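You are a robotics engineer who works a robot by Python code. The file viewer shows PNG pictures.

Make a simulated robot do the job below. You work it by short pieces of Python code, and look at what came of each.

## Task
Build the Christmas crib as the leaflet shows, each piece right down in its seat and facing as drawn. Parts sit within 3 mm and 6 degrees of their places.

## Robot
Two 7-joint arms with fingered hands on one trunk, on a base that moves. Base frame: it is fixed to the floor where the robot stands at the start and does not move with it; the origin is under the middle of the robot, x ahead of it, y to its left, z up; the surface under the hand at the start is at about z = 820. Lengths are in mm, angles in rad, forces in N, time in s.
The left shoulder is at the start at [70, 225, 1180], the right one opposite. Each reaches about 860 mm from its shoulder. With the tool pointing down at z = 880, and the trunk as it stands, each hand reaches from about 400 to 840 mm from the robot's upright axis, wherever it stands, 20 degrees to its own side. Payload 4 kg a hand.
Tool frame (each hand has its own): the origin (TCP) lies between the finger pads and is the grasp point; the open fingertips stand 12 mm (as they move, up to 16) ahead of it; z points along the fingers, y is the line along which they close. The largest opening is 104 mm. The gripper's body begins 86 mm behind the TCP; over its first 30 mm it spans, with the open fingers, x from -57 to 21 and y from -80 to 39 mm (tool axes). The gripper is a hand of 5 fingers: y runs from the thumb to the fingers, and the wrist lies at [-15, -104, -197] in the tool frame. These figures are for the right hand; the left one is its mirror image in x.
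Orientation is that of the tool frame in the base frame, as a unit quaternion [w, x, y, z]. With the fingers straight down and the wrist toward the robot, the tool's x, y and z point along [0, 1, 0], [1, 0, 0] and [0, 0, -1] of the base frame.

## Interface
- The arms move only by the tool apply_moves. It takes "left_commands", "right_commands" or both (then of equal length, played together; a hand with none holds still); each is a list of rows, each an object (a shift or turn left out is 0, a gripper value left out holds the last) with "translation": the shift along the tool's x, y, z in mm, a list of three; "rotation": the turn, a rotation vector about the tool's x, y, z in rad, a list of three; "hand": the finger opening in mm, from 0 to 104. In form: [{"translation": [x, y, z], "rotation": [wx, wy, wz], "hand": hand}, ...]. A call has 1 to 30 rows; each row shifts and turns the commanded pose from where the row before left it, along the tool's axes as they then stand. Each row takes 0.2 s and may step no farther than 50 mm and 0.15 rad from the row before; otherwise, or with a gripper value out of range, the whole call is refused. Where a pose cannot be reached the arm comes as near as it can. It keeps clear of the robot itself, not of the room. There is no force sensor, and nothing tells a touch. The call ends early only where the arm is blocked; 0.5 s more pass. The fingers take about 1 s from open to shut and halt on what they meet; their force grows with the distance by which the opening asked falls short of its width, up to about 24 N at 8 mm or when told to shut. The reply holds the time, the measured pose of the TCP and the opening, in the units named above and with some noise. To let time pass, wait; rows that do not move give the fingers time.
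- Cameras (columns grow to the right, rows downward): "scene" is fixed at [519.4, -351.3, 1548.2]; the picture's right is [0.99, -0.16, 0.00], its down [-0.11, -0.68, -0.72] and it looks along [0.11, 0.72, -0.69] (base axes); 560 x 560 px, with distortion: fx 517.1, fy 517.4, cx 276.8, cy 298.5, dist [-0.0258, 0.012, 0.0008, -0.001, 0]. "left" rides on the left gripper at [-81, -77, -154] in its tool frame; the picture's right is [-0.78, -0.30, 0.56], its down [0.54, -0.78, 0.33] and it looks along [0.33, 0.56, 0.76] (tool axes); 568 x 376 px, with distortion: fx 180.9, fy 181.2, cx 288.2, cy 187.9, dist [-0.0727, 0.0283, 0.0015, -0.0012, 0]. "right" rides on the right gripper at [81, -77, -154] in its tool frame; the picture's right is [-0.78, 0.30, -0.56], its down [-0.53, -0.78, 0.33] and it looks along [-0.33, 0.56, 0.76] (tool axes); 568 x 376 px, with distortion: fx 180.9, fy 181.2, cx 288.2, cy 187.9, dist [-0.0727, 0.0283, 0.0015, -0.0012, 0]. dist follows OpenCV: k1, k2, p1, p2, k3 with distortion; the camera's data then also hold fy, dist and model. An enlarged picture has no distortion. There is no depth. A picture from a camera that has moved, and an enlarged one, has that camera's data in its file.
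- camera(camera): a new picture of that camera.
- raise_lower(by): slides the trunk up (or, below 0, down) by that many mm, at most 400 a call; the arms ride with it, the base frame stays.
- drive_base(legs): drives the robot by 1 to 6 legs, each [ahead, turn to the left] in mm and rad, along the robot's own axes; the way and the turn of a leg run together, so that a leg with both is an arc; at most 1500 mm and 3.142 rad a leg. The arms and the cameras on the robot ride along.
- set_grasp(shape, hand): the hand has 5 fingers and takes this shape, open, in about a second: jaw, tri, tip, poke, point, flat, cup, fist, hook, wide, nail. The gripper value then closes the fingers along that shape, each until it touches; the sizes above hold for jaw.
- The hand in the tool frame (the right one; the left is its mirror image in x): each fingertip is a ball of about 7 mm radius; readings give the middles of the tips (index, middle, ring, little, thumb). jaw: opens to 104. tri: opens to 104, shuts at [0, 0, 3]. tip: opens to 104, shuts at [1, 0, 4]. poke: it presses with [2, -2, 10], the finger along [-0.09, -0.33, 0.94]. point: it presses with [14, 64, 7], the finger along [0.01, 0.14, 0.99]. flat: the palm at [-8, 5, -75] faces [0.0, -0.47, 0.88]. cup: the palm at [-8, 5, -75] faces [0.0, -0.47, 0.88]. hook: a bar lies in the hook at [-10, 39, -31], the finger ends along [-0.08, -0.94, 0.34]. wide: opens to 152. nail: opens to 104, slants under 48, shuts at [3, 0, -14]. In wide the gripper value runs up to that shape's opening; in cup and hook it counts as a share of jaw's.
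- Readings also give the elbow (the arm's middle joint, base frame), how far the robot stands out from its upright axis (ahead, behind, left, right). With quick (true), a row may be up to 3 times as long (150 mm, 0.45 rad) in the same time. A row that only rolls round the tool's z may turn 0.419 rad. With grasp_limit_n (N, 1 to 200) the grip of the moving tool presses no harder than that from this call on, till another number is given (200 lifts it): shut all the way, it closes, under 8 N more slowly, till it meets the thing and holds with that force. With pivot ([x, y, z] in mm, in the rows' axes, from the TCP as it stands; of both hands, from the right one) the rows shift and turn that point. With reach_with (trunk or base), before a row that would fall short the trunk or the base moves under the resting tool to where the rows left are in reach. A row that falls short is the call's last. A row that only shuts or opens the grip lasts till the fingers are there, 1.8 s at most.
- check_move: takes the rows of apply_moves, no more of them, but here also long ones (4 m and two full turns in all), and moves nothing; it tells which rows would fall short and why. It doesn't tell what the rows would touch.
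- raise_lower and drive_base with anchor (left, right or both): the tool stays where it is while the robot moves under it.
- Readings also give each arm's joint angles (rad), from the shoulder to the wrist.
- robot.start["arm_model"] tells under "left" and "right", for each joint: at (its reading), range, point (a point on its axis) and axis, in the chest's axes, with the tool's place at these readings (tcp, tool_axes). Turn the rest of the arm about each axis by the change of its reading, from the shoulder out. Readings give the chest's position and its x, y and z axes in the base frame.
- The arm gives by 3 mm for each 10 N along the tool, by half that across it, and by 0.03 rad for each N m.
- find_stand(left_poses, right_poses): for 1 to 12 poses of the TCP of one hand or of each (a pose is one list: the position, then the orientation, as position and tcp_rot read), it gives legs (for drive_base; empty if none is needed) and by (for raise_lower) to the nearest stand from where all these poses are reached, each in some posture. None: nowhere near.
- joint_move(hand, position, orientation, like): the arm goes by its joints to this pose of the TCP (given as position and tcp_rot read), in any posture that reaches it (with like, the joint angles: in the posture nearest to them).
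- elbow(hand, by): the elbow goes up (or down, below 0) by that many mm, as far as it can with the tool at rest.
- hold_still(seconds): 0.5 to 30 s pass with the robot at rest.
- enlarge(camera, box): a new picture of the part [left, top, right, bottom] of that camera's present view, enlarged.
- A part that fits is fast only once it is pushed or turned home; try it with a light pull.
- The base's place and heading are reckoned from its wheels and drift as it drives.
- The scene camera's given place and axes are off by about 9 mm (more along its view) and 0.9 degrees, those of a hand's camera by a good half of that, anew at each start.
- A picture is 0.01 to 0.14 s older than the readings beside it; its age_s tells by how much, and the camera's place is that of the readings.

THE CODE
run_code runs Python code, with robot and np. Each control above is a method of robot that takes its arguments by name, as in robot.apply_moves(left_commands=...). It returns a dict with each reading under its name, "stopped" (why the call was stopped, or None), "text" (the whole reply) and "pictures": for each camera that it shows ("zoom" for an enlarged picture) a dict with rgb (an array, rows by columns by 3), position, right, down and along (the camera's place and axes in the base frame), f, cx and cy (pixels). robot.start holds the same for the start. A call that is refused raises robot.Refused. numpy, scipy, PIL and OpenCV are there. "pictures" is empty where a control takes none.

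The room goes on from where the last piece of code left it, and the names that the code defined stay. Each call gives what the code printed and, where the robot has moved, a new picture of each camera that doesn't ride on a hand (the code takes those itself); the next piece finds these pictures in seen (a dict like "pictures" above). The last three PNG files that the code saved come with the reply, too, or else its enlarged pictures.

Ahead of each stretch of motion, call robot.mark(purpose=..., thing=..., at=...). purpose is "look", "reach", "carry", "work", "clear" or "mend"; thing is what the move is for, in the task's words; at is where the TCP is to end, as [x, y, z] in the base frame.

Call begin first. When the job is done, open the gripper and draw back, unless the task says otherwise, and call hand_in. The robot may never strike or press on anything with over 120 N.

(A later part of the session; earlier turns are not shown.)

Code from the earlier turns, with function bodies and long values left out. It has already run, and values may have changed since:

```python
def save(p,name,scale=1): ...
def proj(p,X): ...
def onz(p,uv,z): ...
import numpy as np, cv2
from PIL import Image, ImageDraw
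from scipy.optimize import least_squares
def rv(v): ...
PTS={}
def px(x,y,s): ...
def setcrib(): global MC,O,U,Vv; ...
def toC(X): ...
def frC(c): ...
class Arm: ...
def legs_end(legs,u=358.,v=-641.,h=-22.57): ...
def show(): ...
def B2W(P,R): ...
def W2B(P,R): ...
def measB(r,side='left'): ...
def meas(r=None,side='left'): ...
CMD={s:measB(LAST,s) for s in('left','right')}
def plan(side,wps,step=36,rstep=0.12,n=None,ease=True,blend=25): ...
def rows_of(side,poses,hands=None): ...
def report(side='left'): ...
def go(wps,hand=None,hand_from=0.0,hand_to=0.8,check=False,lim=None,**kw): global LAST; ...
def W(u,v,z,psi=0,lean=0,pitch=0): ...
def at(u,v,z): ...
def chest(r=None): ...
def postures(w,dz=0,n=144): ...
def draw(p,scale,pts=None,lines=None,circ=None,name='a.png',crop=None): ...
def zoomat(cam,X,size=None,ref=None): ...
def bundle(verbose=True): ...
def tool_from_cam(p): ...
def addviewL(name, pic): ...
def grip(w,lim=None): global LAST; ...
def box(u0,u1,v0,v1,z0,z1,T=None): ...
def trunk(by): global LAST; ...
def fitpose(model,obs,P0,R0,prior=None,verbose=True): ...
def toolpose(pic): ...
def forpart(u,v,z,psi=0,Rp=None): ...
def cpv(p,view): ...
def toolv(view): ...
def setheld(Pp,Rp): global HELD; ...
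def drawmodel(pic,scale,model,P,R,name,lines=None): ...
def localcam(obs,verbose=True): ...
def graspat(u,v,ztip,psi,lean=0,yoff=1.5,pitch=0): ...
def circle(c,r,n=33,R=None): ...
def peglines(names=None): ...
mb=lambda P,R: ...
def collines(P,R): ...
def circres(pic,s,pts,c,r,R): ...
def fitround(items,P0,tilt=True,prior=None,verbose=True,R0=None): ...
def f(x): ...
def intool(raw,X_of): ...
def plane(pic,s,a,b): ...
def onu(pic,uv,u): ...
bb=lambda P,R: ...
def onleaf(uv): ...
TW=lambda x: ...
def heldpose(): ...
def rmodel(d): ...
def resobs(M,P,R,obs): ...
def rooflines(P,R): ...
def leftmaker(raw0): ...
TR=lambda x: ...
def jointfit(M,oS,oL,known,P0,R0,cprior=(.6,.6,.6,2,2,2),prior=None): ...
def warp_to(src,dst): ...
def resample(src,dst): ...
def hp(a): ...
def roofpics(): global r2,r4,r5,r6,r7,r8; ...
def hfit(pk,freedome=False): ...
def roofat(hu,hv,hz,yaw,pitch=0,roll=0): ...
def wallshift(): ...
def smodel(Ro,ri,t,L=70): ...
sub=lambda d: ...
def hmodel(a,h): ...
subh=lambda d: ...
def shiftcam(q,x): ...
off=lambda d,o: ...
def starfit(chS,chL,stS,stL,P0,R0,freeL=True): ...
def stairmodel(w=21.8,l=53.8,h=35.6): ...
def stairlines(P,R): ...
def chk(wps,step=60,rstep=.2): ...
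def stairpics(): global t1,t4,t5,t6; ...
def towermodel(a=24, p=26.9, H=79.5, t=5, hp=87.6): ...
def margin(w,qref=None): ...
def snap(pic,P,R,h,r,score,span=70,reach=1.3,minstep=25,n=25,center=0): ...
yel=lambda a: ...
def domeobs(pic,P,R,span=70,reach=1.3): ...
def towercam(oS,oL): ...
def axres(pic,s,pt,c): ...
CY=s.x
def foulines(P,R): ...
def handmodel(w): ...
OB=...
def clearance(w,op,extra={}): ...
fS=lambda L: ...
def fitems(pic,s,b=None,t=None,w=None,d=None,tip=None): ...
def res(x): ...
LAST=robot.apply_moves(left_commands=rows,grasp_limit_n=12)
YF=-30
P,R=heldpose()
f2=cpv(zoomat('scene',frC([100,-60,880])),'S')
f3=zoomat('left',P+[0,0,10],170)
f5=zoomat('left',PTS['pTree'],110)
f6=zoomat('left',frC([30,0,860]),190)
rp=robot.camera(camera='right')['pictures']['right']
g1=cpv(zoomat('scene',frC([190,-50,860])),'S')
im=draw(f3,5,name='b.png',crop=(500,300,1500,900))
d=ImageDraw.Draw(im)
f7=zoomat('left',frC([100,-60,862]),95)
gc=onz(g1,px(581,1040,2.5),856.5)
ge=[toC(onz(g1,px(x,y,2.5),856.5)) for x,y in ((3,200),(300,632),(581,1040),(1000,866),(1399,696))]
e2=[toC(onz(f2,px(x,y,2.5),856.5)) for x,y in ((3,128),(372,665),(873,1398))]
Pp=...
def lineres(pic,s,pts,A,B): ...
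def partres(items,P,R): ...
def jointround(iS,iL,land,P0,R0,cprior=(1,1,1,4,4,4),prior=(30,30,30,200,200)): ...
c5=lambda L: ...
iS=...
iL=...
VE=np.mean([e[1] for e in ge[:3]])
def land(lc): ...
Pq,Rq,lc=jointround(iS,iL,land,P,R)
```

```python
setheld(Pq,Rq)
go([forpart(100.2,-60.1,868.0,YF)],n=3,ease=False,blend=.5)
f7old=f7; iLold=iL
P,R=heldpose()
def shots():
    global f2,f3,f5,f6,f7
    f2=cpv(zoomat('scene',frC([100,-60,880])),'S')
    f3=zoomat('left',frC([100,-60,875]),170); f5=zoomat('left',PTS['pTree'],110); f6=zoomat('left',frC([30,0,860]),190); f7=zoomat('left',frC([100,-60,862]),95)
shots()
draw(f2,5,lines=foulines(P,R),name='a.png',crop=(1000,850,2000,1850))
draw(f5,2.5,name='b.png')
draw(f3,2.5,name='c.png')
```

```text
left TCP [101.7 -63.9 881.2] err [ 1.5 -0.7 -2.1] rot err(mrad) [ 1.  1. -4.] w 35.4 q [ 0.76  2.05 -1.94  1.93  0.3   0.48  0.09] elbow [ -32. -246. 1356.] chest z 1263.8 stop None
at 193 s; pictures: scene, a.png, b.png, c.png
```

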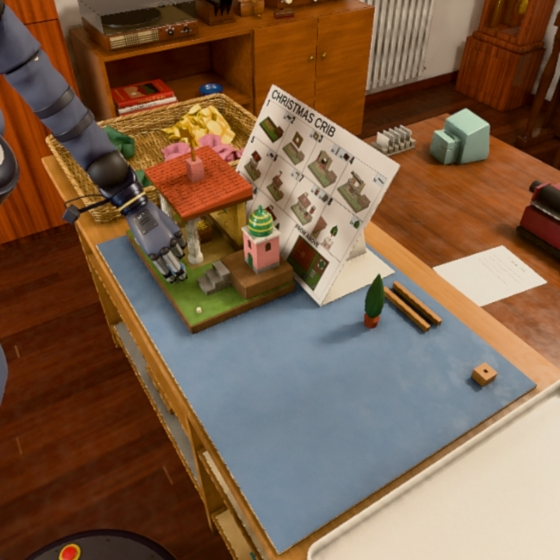

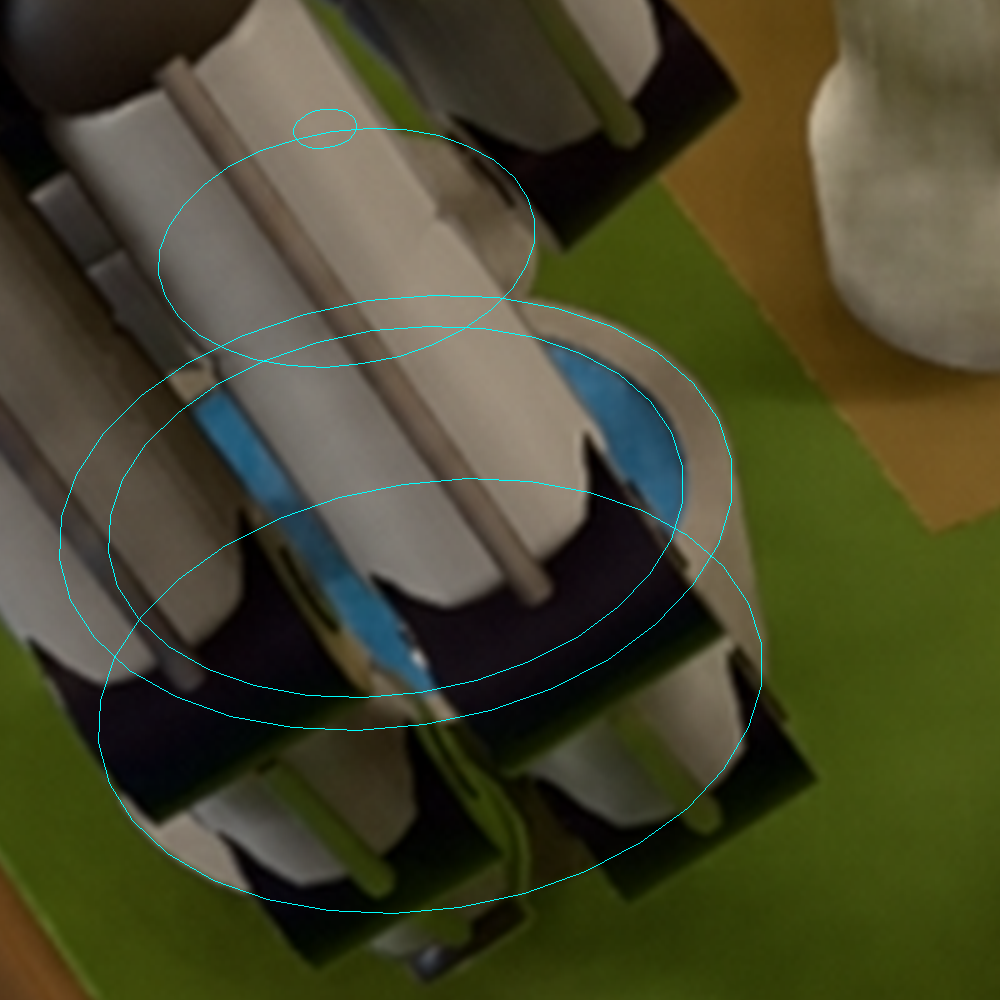

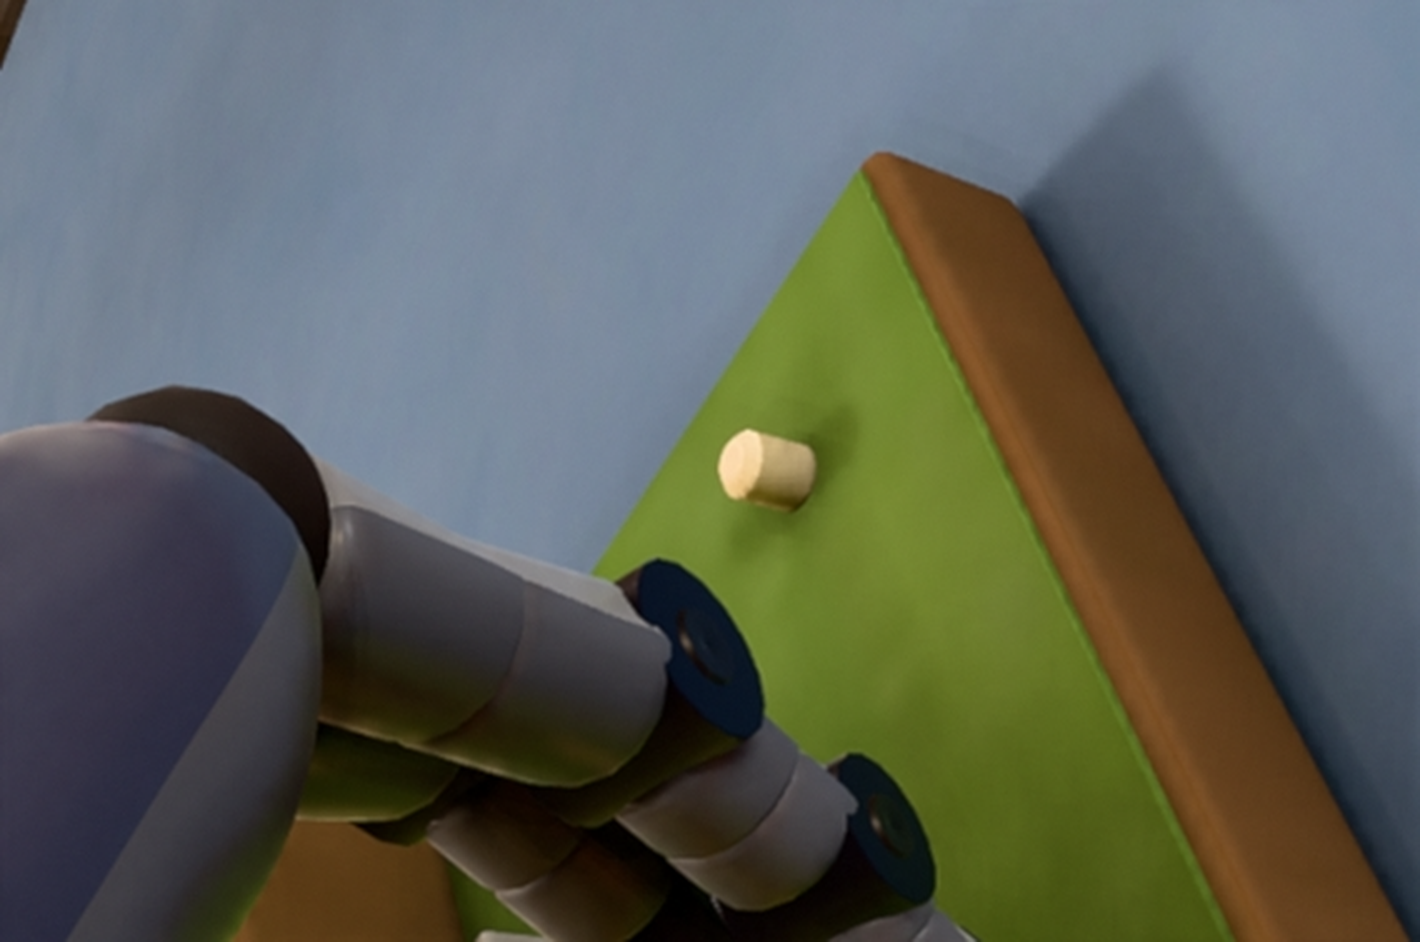

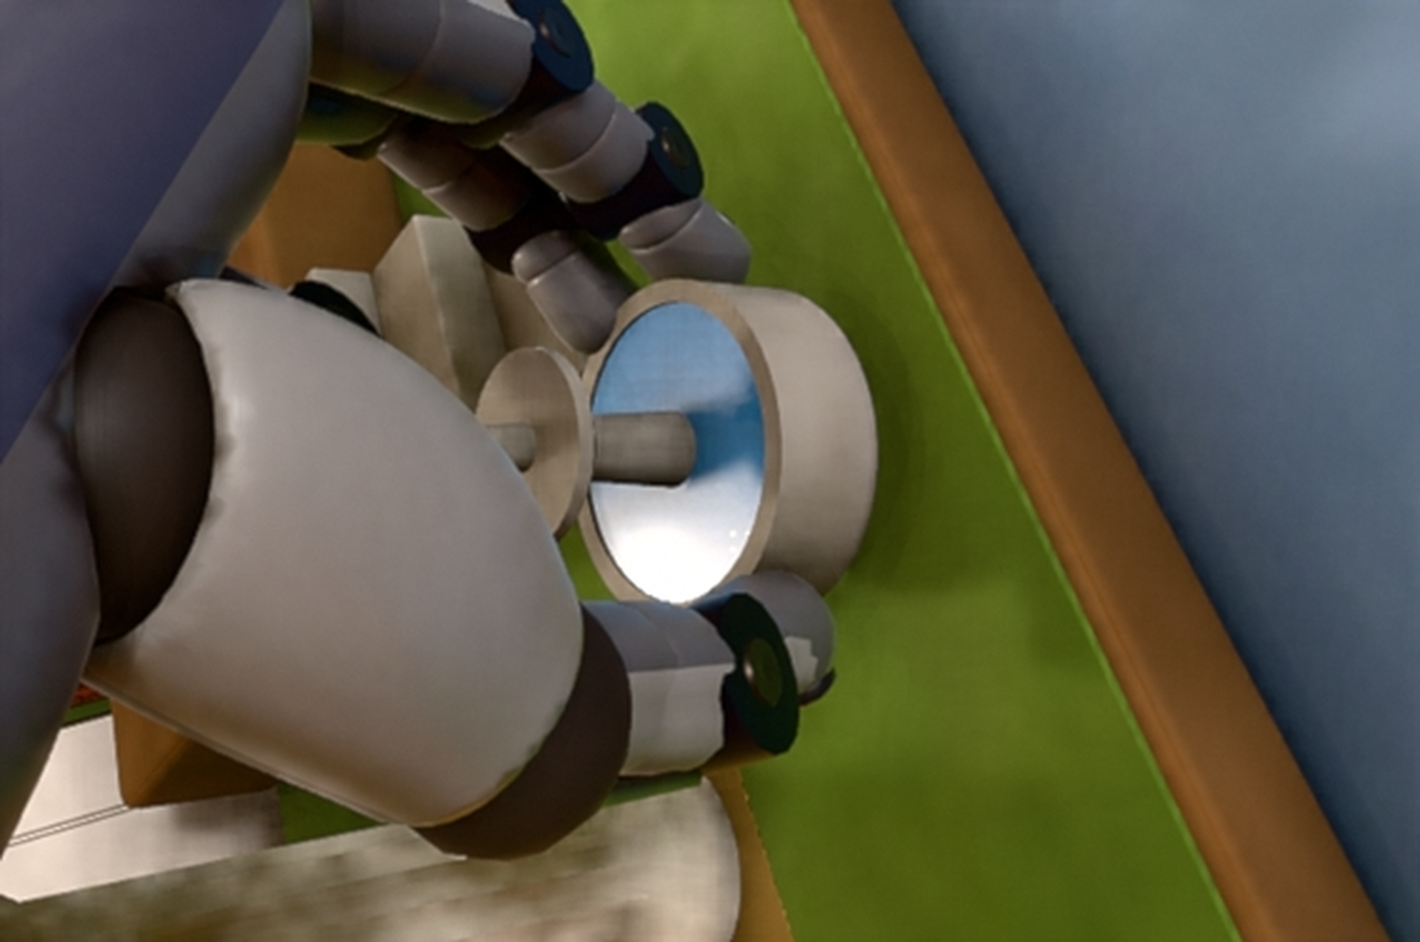

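```python
iS=fitems(f2,5,c5([(125,802),(165,852),(210,880),(245,894)]),c5([(540,299),(610,324),(680,370),(722,430)]),c5([(555,347),(620,374),(665,420),(686,480),(680,520),(425,690)]),c5([(450,137),(505,178),(533,230)]))
def land(lc):
    b,d=lc(f5),lc(f3)
    E=(frC([0,VE,856.5]),frC([220,VE,856.5])); S_=(frC([-80,-20.1,856.5]),frC([89,-20.1,856.5]))
    return np.r_[axres(b,2.5,(735,465),Pp+[0,0,8.2])-[.3,.3],axres(b,2.5,(860,172),PTS['gFR'])-[-.9,-.6],
      lineres(d,2.5,[(785,0),(1010,472),(1235,940)],*E)-[.1,.1,-.2],lineres(d,2.5,[(740,772),(794,938)],*S_)+.2,
      .5*np.r_[axres(d,2.5,(313,268),PTS['Sf3R']),axres(d,2.5,(415,215),PTS['Sf2R']),axres(d,2.5,(371,273),PTS['Sb2R'])]-[.6,0,.3,0,.6,0]]
iL=[(dict(f7old['raw'],position=f7['raw']['position'],right=f7['raw']['right'],down=f7['raw']['down'],along=f7['raw']['along']),)+a[1:] for a in iLold]
Pq,Rq,lc=jointround(iS,iL,land,P,R)
draw(f2,5,lines=foulines(Pq,Rq),name='a.png',crop=(1000,850,2000,1850))
draw(lc(f7),2.5,lines=foulines(Pq,Rq)+peglines(['pFou']),name='b.png')
```

```text
pose [100.95 -60.14 868.58] axis(deg) [-0.1  -0.55] sd [0.2  0.13 0.17 3.8  4.46] cam [ 0.5  0.8  1.   1.2 -2.4  0.6]
[-0.3  0.   0.1  0.   0.3  0.  -0.1 -0.1 -0.3 -0.  -0.1  0.1  0.1 -0.2
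  0.2 -0.3  0. ]
[-0.  -0.1  0.  -0.1 -0.2 -0.1  0.  -0.2  0.1 -0.1  0.1  0.3 -0.1 -0.2
 -0.1 -0.3 -0.1  0.1  0.4  0.2 -0.4  0.1  0.2  0.2  0.1 -0.1 -0.1 -0.
  0.1  0.3  0.3  0.2  0.  -0.3 -0.3 -0.2 -0.1 -0.1  0.1  0.   0.1  0.2
  0.1 -0. ]
[ 0.  -0.1  0.1 -0.1 -0.3 -0.2 -0.   0.1  0.   0.   0.1  0.   0.1  0.
  0. ]
at 193 s; pictures: a.png, b.png
```

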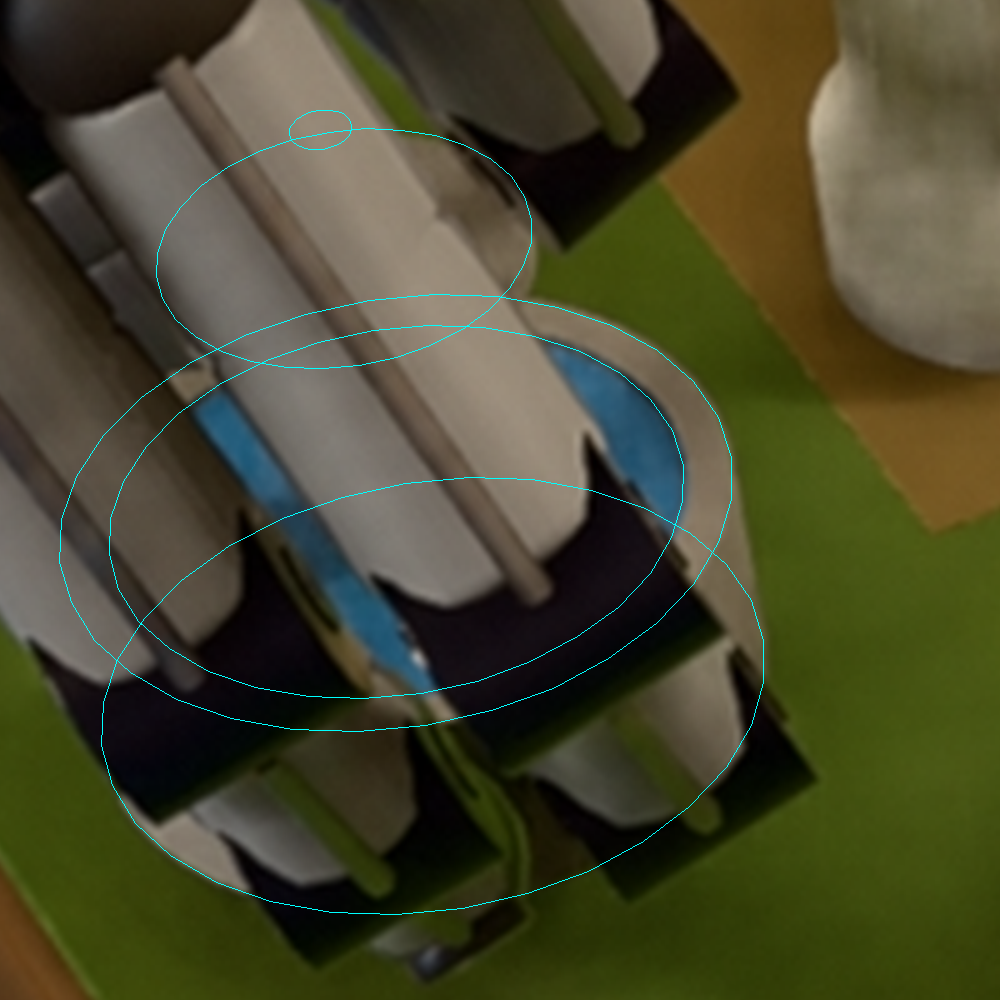

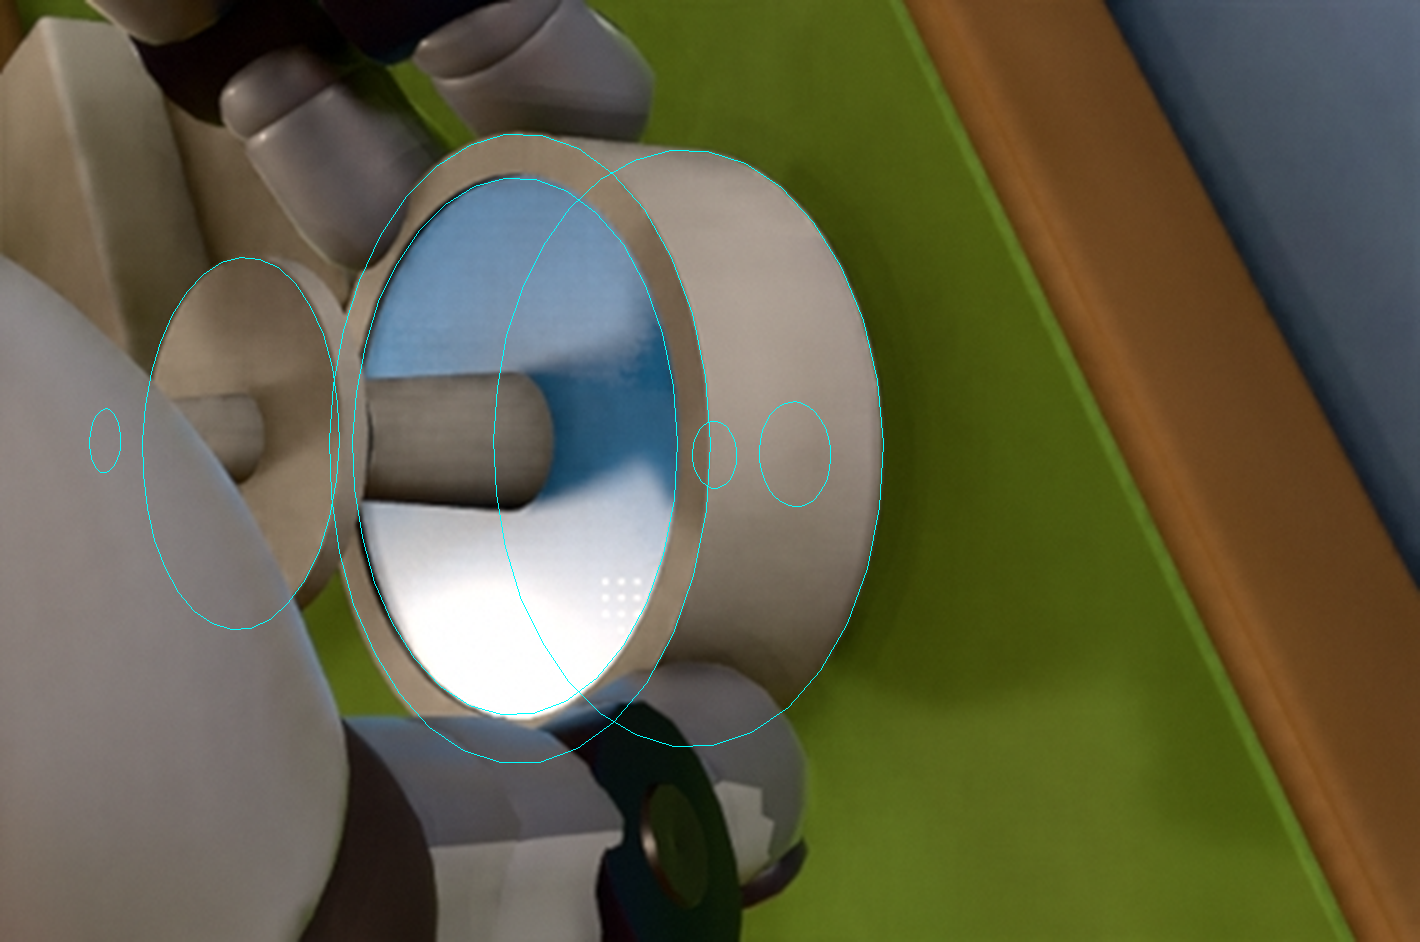

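```python
Ph,Rh=heldpose()
setheld(Pq,Rh)
go([forpart(100.3,-60.1,866.8,YF),forpart(100.3,-60.1,861.8,YF)],n=4,ease=False,blend=.5)
P,R=heldpose()
shots()
draw(f2,5,lines=foulines(P,R),name='a.png',crop=(1000,850,2000,1850))
draw(f5,2.5,name='b.png')
draw(f3,2.5,name='c.png'); print(LAST['left_fingertips'])
```

```text
left TCP [100.3 -65.2 874.7] err [ 0.7 -2.  -1.8] rot err(mrad) [ 1.  1. -4.] w 35.4 q [ 0.78  2.03 -1.97  1.91  0.31  0.48  0.07] elbow [ -34. -243. 1350.] chest z 1263.8 stop None
[[-7.5, 23.6, 4.5], [9.2, 25.8, 3.5], [24.8, -4.6, -64.8], [36.5, -5.7, -70.2], [0.1, -26.5, 3.1]]
at 194 s; pictures: scene, a.png, b.png, c.png
```

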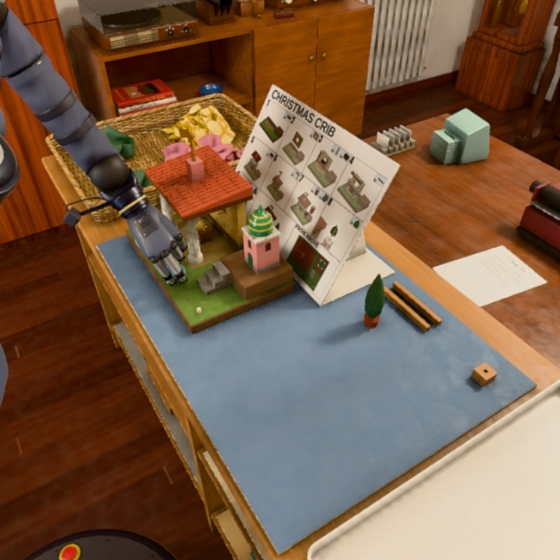

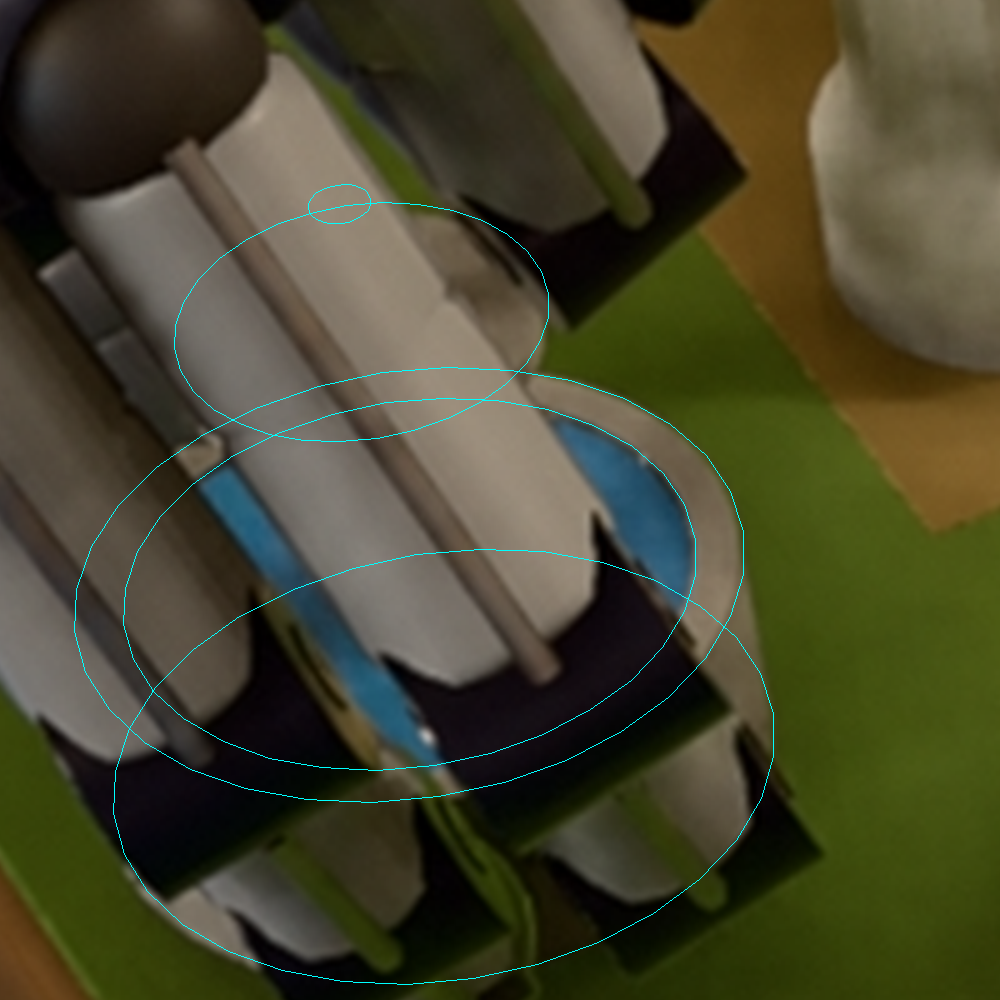

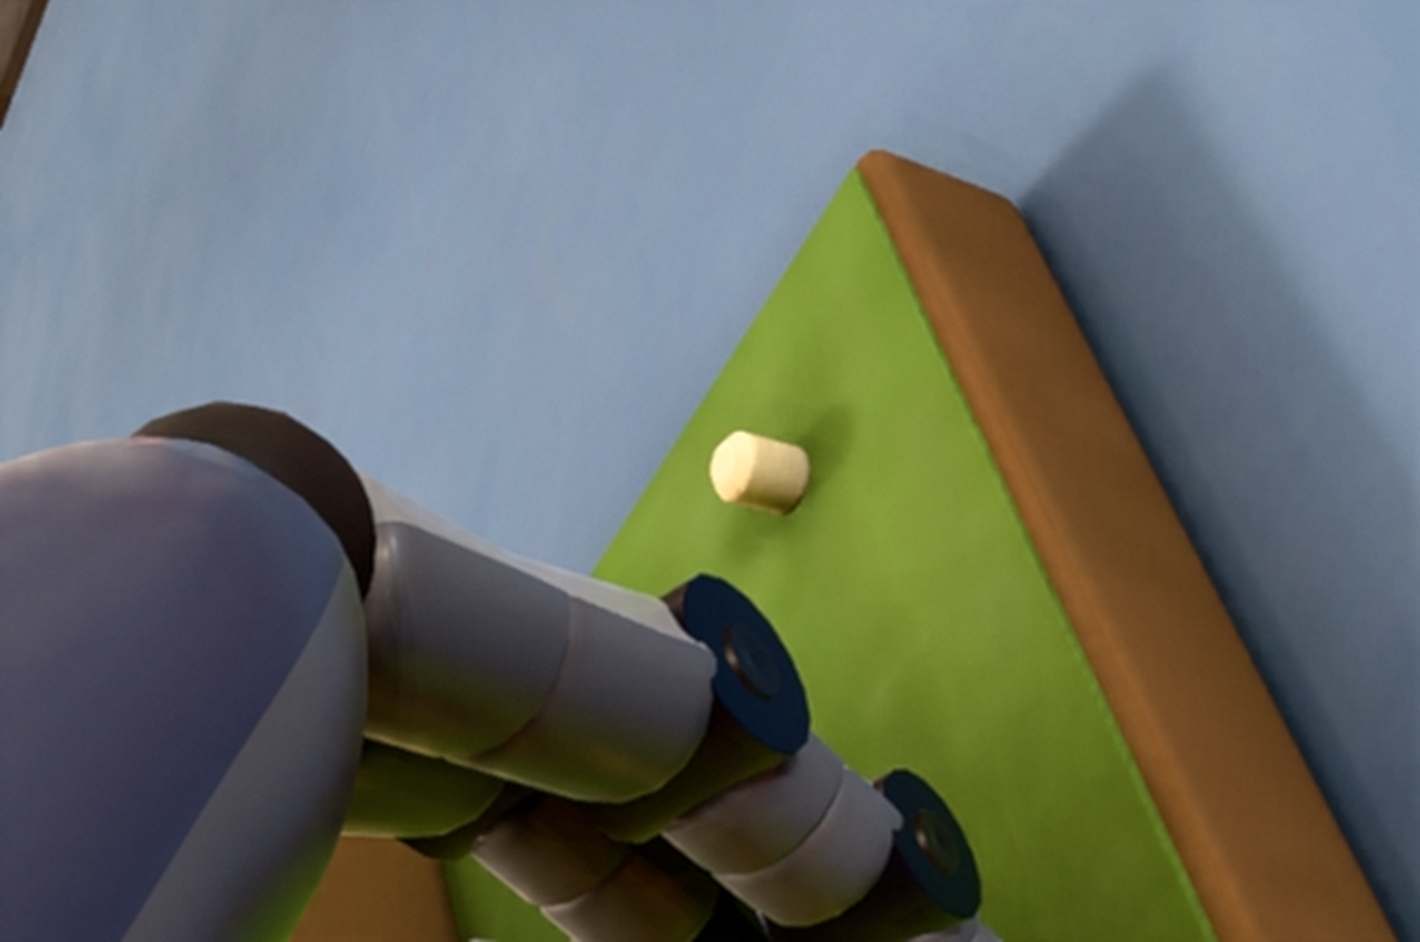

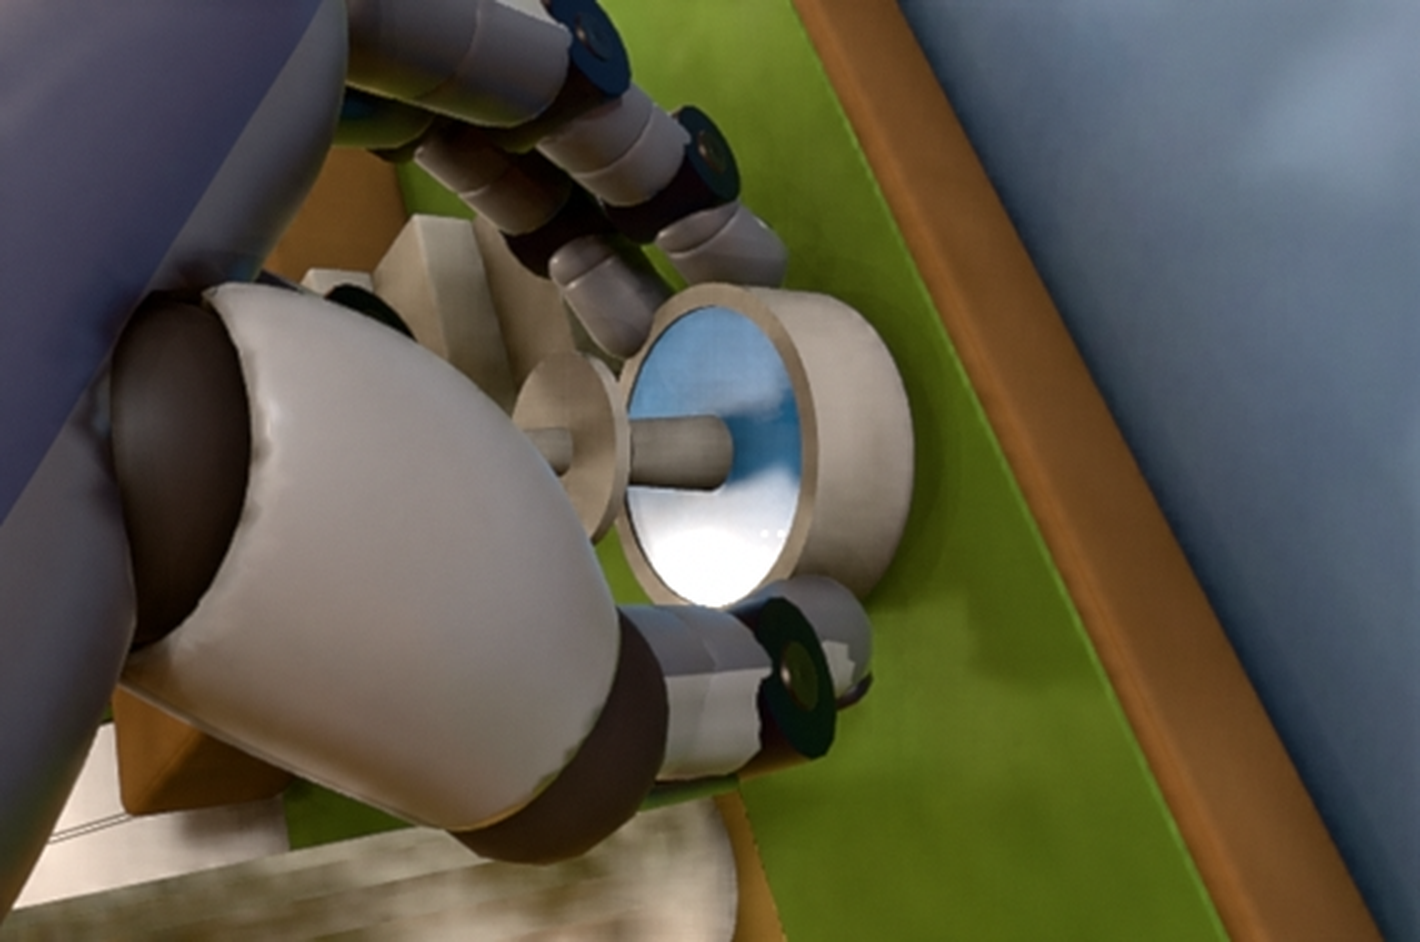

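```python
w=forpart(100.3,-60.0,855.0,YF)
robot.mark(purpose='work',thing='fountain',at=[float(x) for x in np.round(w[0])])
go([w],n=4,ease=False,blend=.5)
shots()
P,R=frC([100.1,-60.1,856.5]),MC
draw(f2,5,lines=foulines(P,R),name='a.png',crop=(1000,950,2000,1950))
draw(f3,2.5,lines=foulines(P,R),name='c.png'); print(LAST['left_fingertips'])
```

```text
left TCP [ 99.2 -64.1 869.7] err [-0.5 -1.1  0. ] rot err(mrad) [ 2. -4. -3.] w 35.8 q [ 0.79  2.01 -1.99  1.9   0.32  0.48  0.06] elbow [ -35. -241. 1343.] chest z 1263.8 stop None
[[-8.8, 24.2, 3.8], [9.1, 25.6, 3.3], [25.2, -4.8, -65.7], [36.5, -5.7, -70.2], [0.1, -26.5, 3.1]]
at 195 s; pictures: scene, a.png, c.png
```

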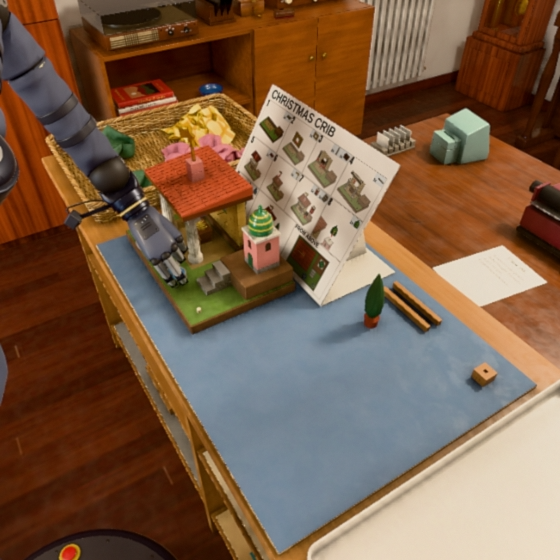

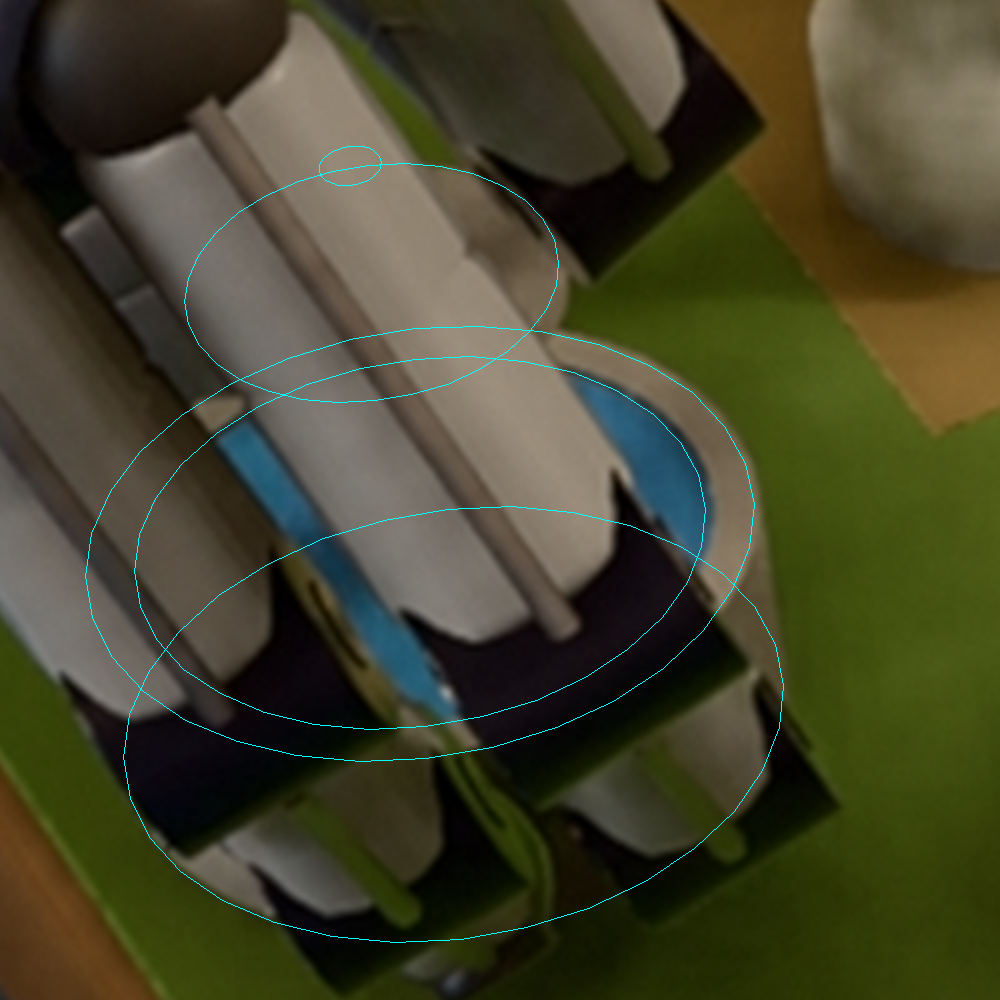

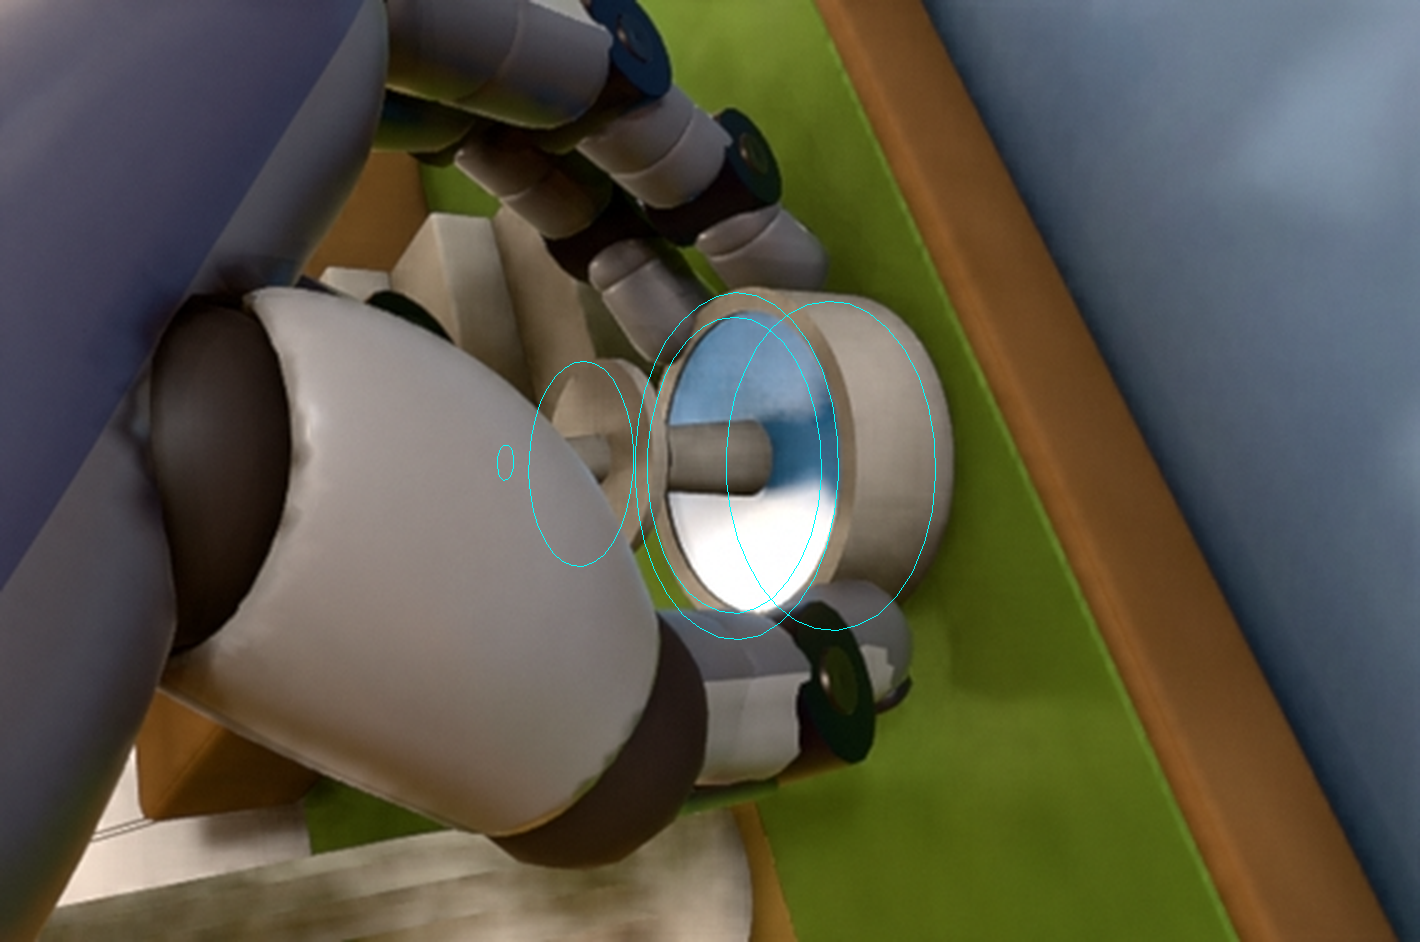

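```python
Pc_,Rc0=B2W(*CMD['left'])
up=(Pc_-Rc0[:,2]*58,Rc0); print(toC(up[0]))
PSC=-35
hov=graspat(384.6,211.6,974,PSC,0)
wps=[W(200,-72,952,-80,14),W(315,20,992,-52,4),graspat(378,190,985,PSC,0),hov]
chk([up]+wps)
OB['fou']=((78,-82,856),(122,-38,873)); OB['foutop']=((88,-72,856),(112,-48,905)); OB['cyp']=((367,192,830),(403,228,930)); OB['cyptip']=((378,204,930),(392,218,957))
def leafclear(w,op):
    S=handmodel(op); X=np.array([toC(w[0]+w[1]@s[:3]) for s in S])
    dn=(155.6+0.545*(X[:,2]-837)-X[:,1])/np.hypot(1,.545); du=np.maximum(0,X[:,0]-298.5)
    return round((np.hypot(np.where(du>0,dn,np.maximum(dn,0)),du)-S[:,3]).min())
for p in plan('left',[up]+wps+[graspat(384.6,211.6,900,PSC,0)],step=30):
    w=B2W(*p); wr=toC(w[0]+w[1]@[15,-104,-197]); print(np.round(toC(w[0])),round(np.linalg.norm(wr-[276,-334,1262])),{k:v[0] for k,v in clearance(w,58).items()},leafclear(w,58))
```

```text
[100.6263278  -83.05252904 924.14121282]
9 every row is in reach
left fingertips at the last pose, as now bent (base frame): [[815.0, 291.0, 971.0], [821.0, 308.0, 972.0], [794.0, 330.0, 1041.0], [796.0, 342.0, 1045.0], [767.0, 310.0, 973.0]]
[100. -67. 880.] 398 {'roof': 23, 'beam': 32, 'colR': 32, 'stairs': 22, 'fou': 7, 'foutop': 16} 200
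[101. -75. 903.] 382 {'roof': 23, 'stairs': 32, 'fou': 20, 'foutop': 17} 219
[111. -81. 924.] 363 {'roof': 31, 'foutop': 15} 232
[135. -79. 934.] 341 {'foutop': 21} 235
[163. -76. 942.] 321 {'foutop': 31} 234
[191. -71. 950.] 303 {} 232
[215. -60. 957.] 293 {} 224
[237. -42. 965.] 289 {} 209
[259. -25. 972.] 289 {} 195
[281.  -7. 980.] 292 {} 181
[302.  11. 987.] 299 {} 169
[319.  33. 991.] 314 {} 153
[330.  59. 991.] 336 {} 133
[340.  87. 991.] 360 {} 114
[350. 114. 990.] 384 {} 96
[360. 141. 990.] 409 {'cyptip': 35} 76
[370. 168. 989.] 435 {'cyptip': 22} 61
[380. 195. 984.] 460 {'cyptip': 19} 52
[385. 210. 967.] 479 {'cyp': 28, 'cyptip': 20} 48
[385. 213. 940.] 488 {'cyp': 4, 'cyptip': 18} 44
[385. 213. 914.] 495 {'cyp': 2, 'cyptip': 11} 41
[385. 213. 904.] 499 {'cyp': 2, 'cyptip': 9} 39
at 195 s; pictures: scene
```

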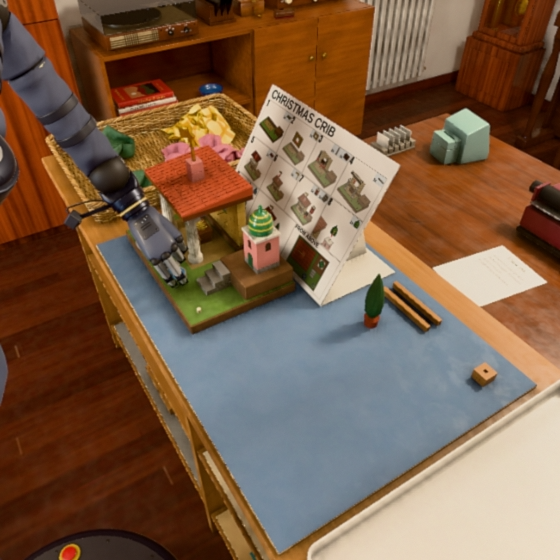

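```python
robot.mark(purpose='clear',thing='fountain',at=[float(x) for x in np.round(up[0])])
grip(57)
go([up],step=24,ease=False)
gC=graspat(384.6,211.6,901,PSC,0)
robot.mark(purpose='reach',thing='cypress',at=[float(x) for x in np.round(gC[0])])
go(wps,step=38,hand=62,hand_from=.3,hand_to=.6)
def cyplines(P,R): return [circle(P,CY[2],R=R),circle(P+R@[0,0,CY[3]],CY[4],R=R),circle(P+R@[0,0,CY[5]],2,R=R)]
Pcy=frC([CY[0],CY[1],831.8])
c2=cpv(zoomat('scene',frC([384.8,210.6,900])),'S')
c3=zoomat('left',frC([384.8,210.6,915]),190)
g1=cpv(zoomat('scene',frC([140,-50,870])),'S')
draw(c2,2.5,lines=cyplines(Pcy,MC),name='a.png')
draw(c3,2.5,lines=cyplines(Pcy,MC),name='b.png')
draw(g1,2.5,lines=foulines(frC([100.1,-60.1,856.5]),MC),name='c.png')
```

```text
left TCP [100.2 -65.  869.7] err [ 0.6 -1.9  0. ] rot err(mrad) [ 2. -3. -5.] w 60.1 q [ 0.8   2.02 -1.99  1.9   0.32  0.48  0.06] elbow [ -35. -241. 1343.] chest z 1263.8 stop None
[[-8.2, 38.5, 3.9], [9.6, 34.6, 2.2], [24.7, -7.3, -56.6], [37.5, -7.4, -63.2], [-0.1, -36.8, 3.2]]
left TCP [100.6 -83.8 922.6] err [ 0.  -0.8 -1.5] rot err(mrad) [ 1.  1. -6.] w 58.1 q [ 0.67  2.18 -1.86  2.04  0.27  0.51  0.12] elbow [ -22. -269. 1399.] chest z 1263.7 stop None
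left TCP [387.8 210.7 976.1] err [ 2.3 -2.1 -1.6] rot err(mrad) [-1.  2. -4.] w 61.7 q [ 0.53  1.03 -0.39  1.58  0.97 -1.13  0.22] elbow [  97.  -90. 1121.] chest z 1265.4 stop None
at 202 s; pictures: scene, a.png, b.png, c.png
```

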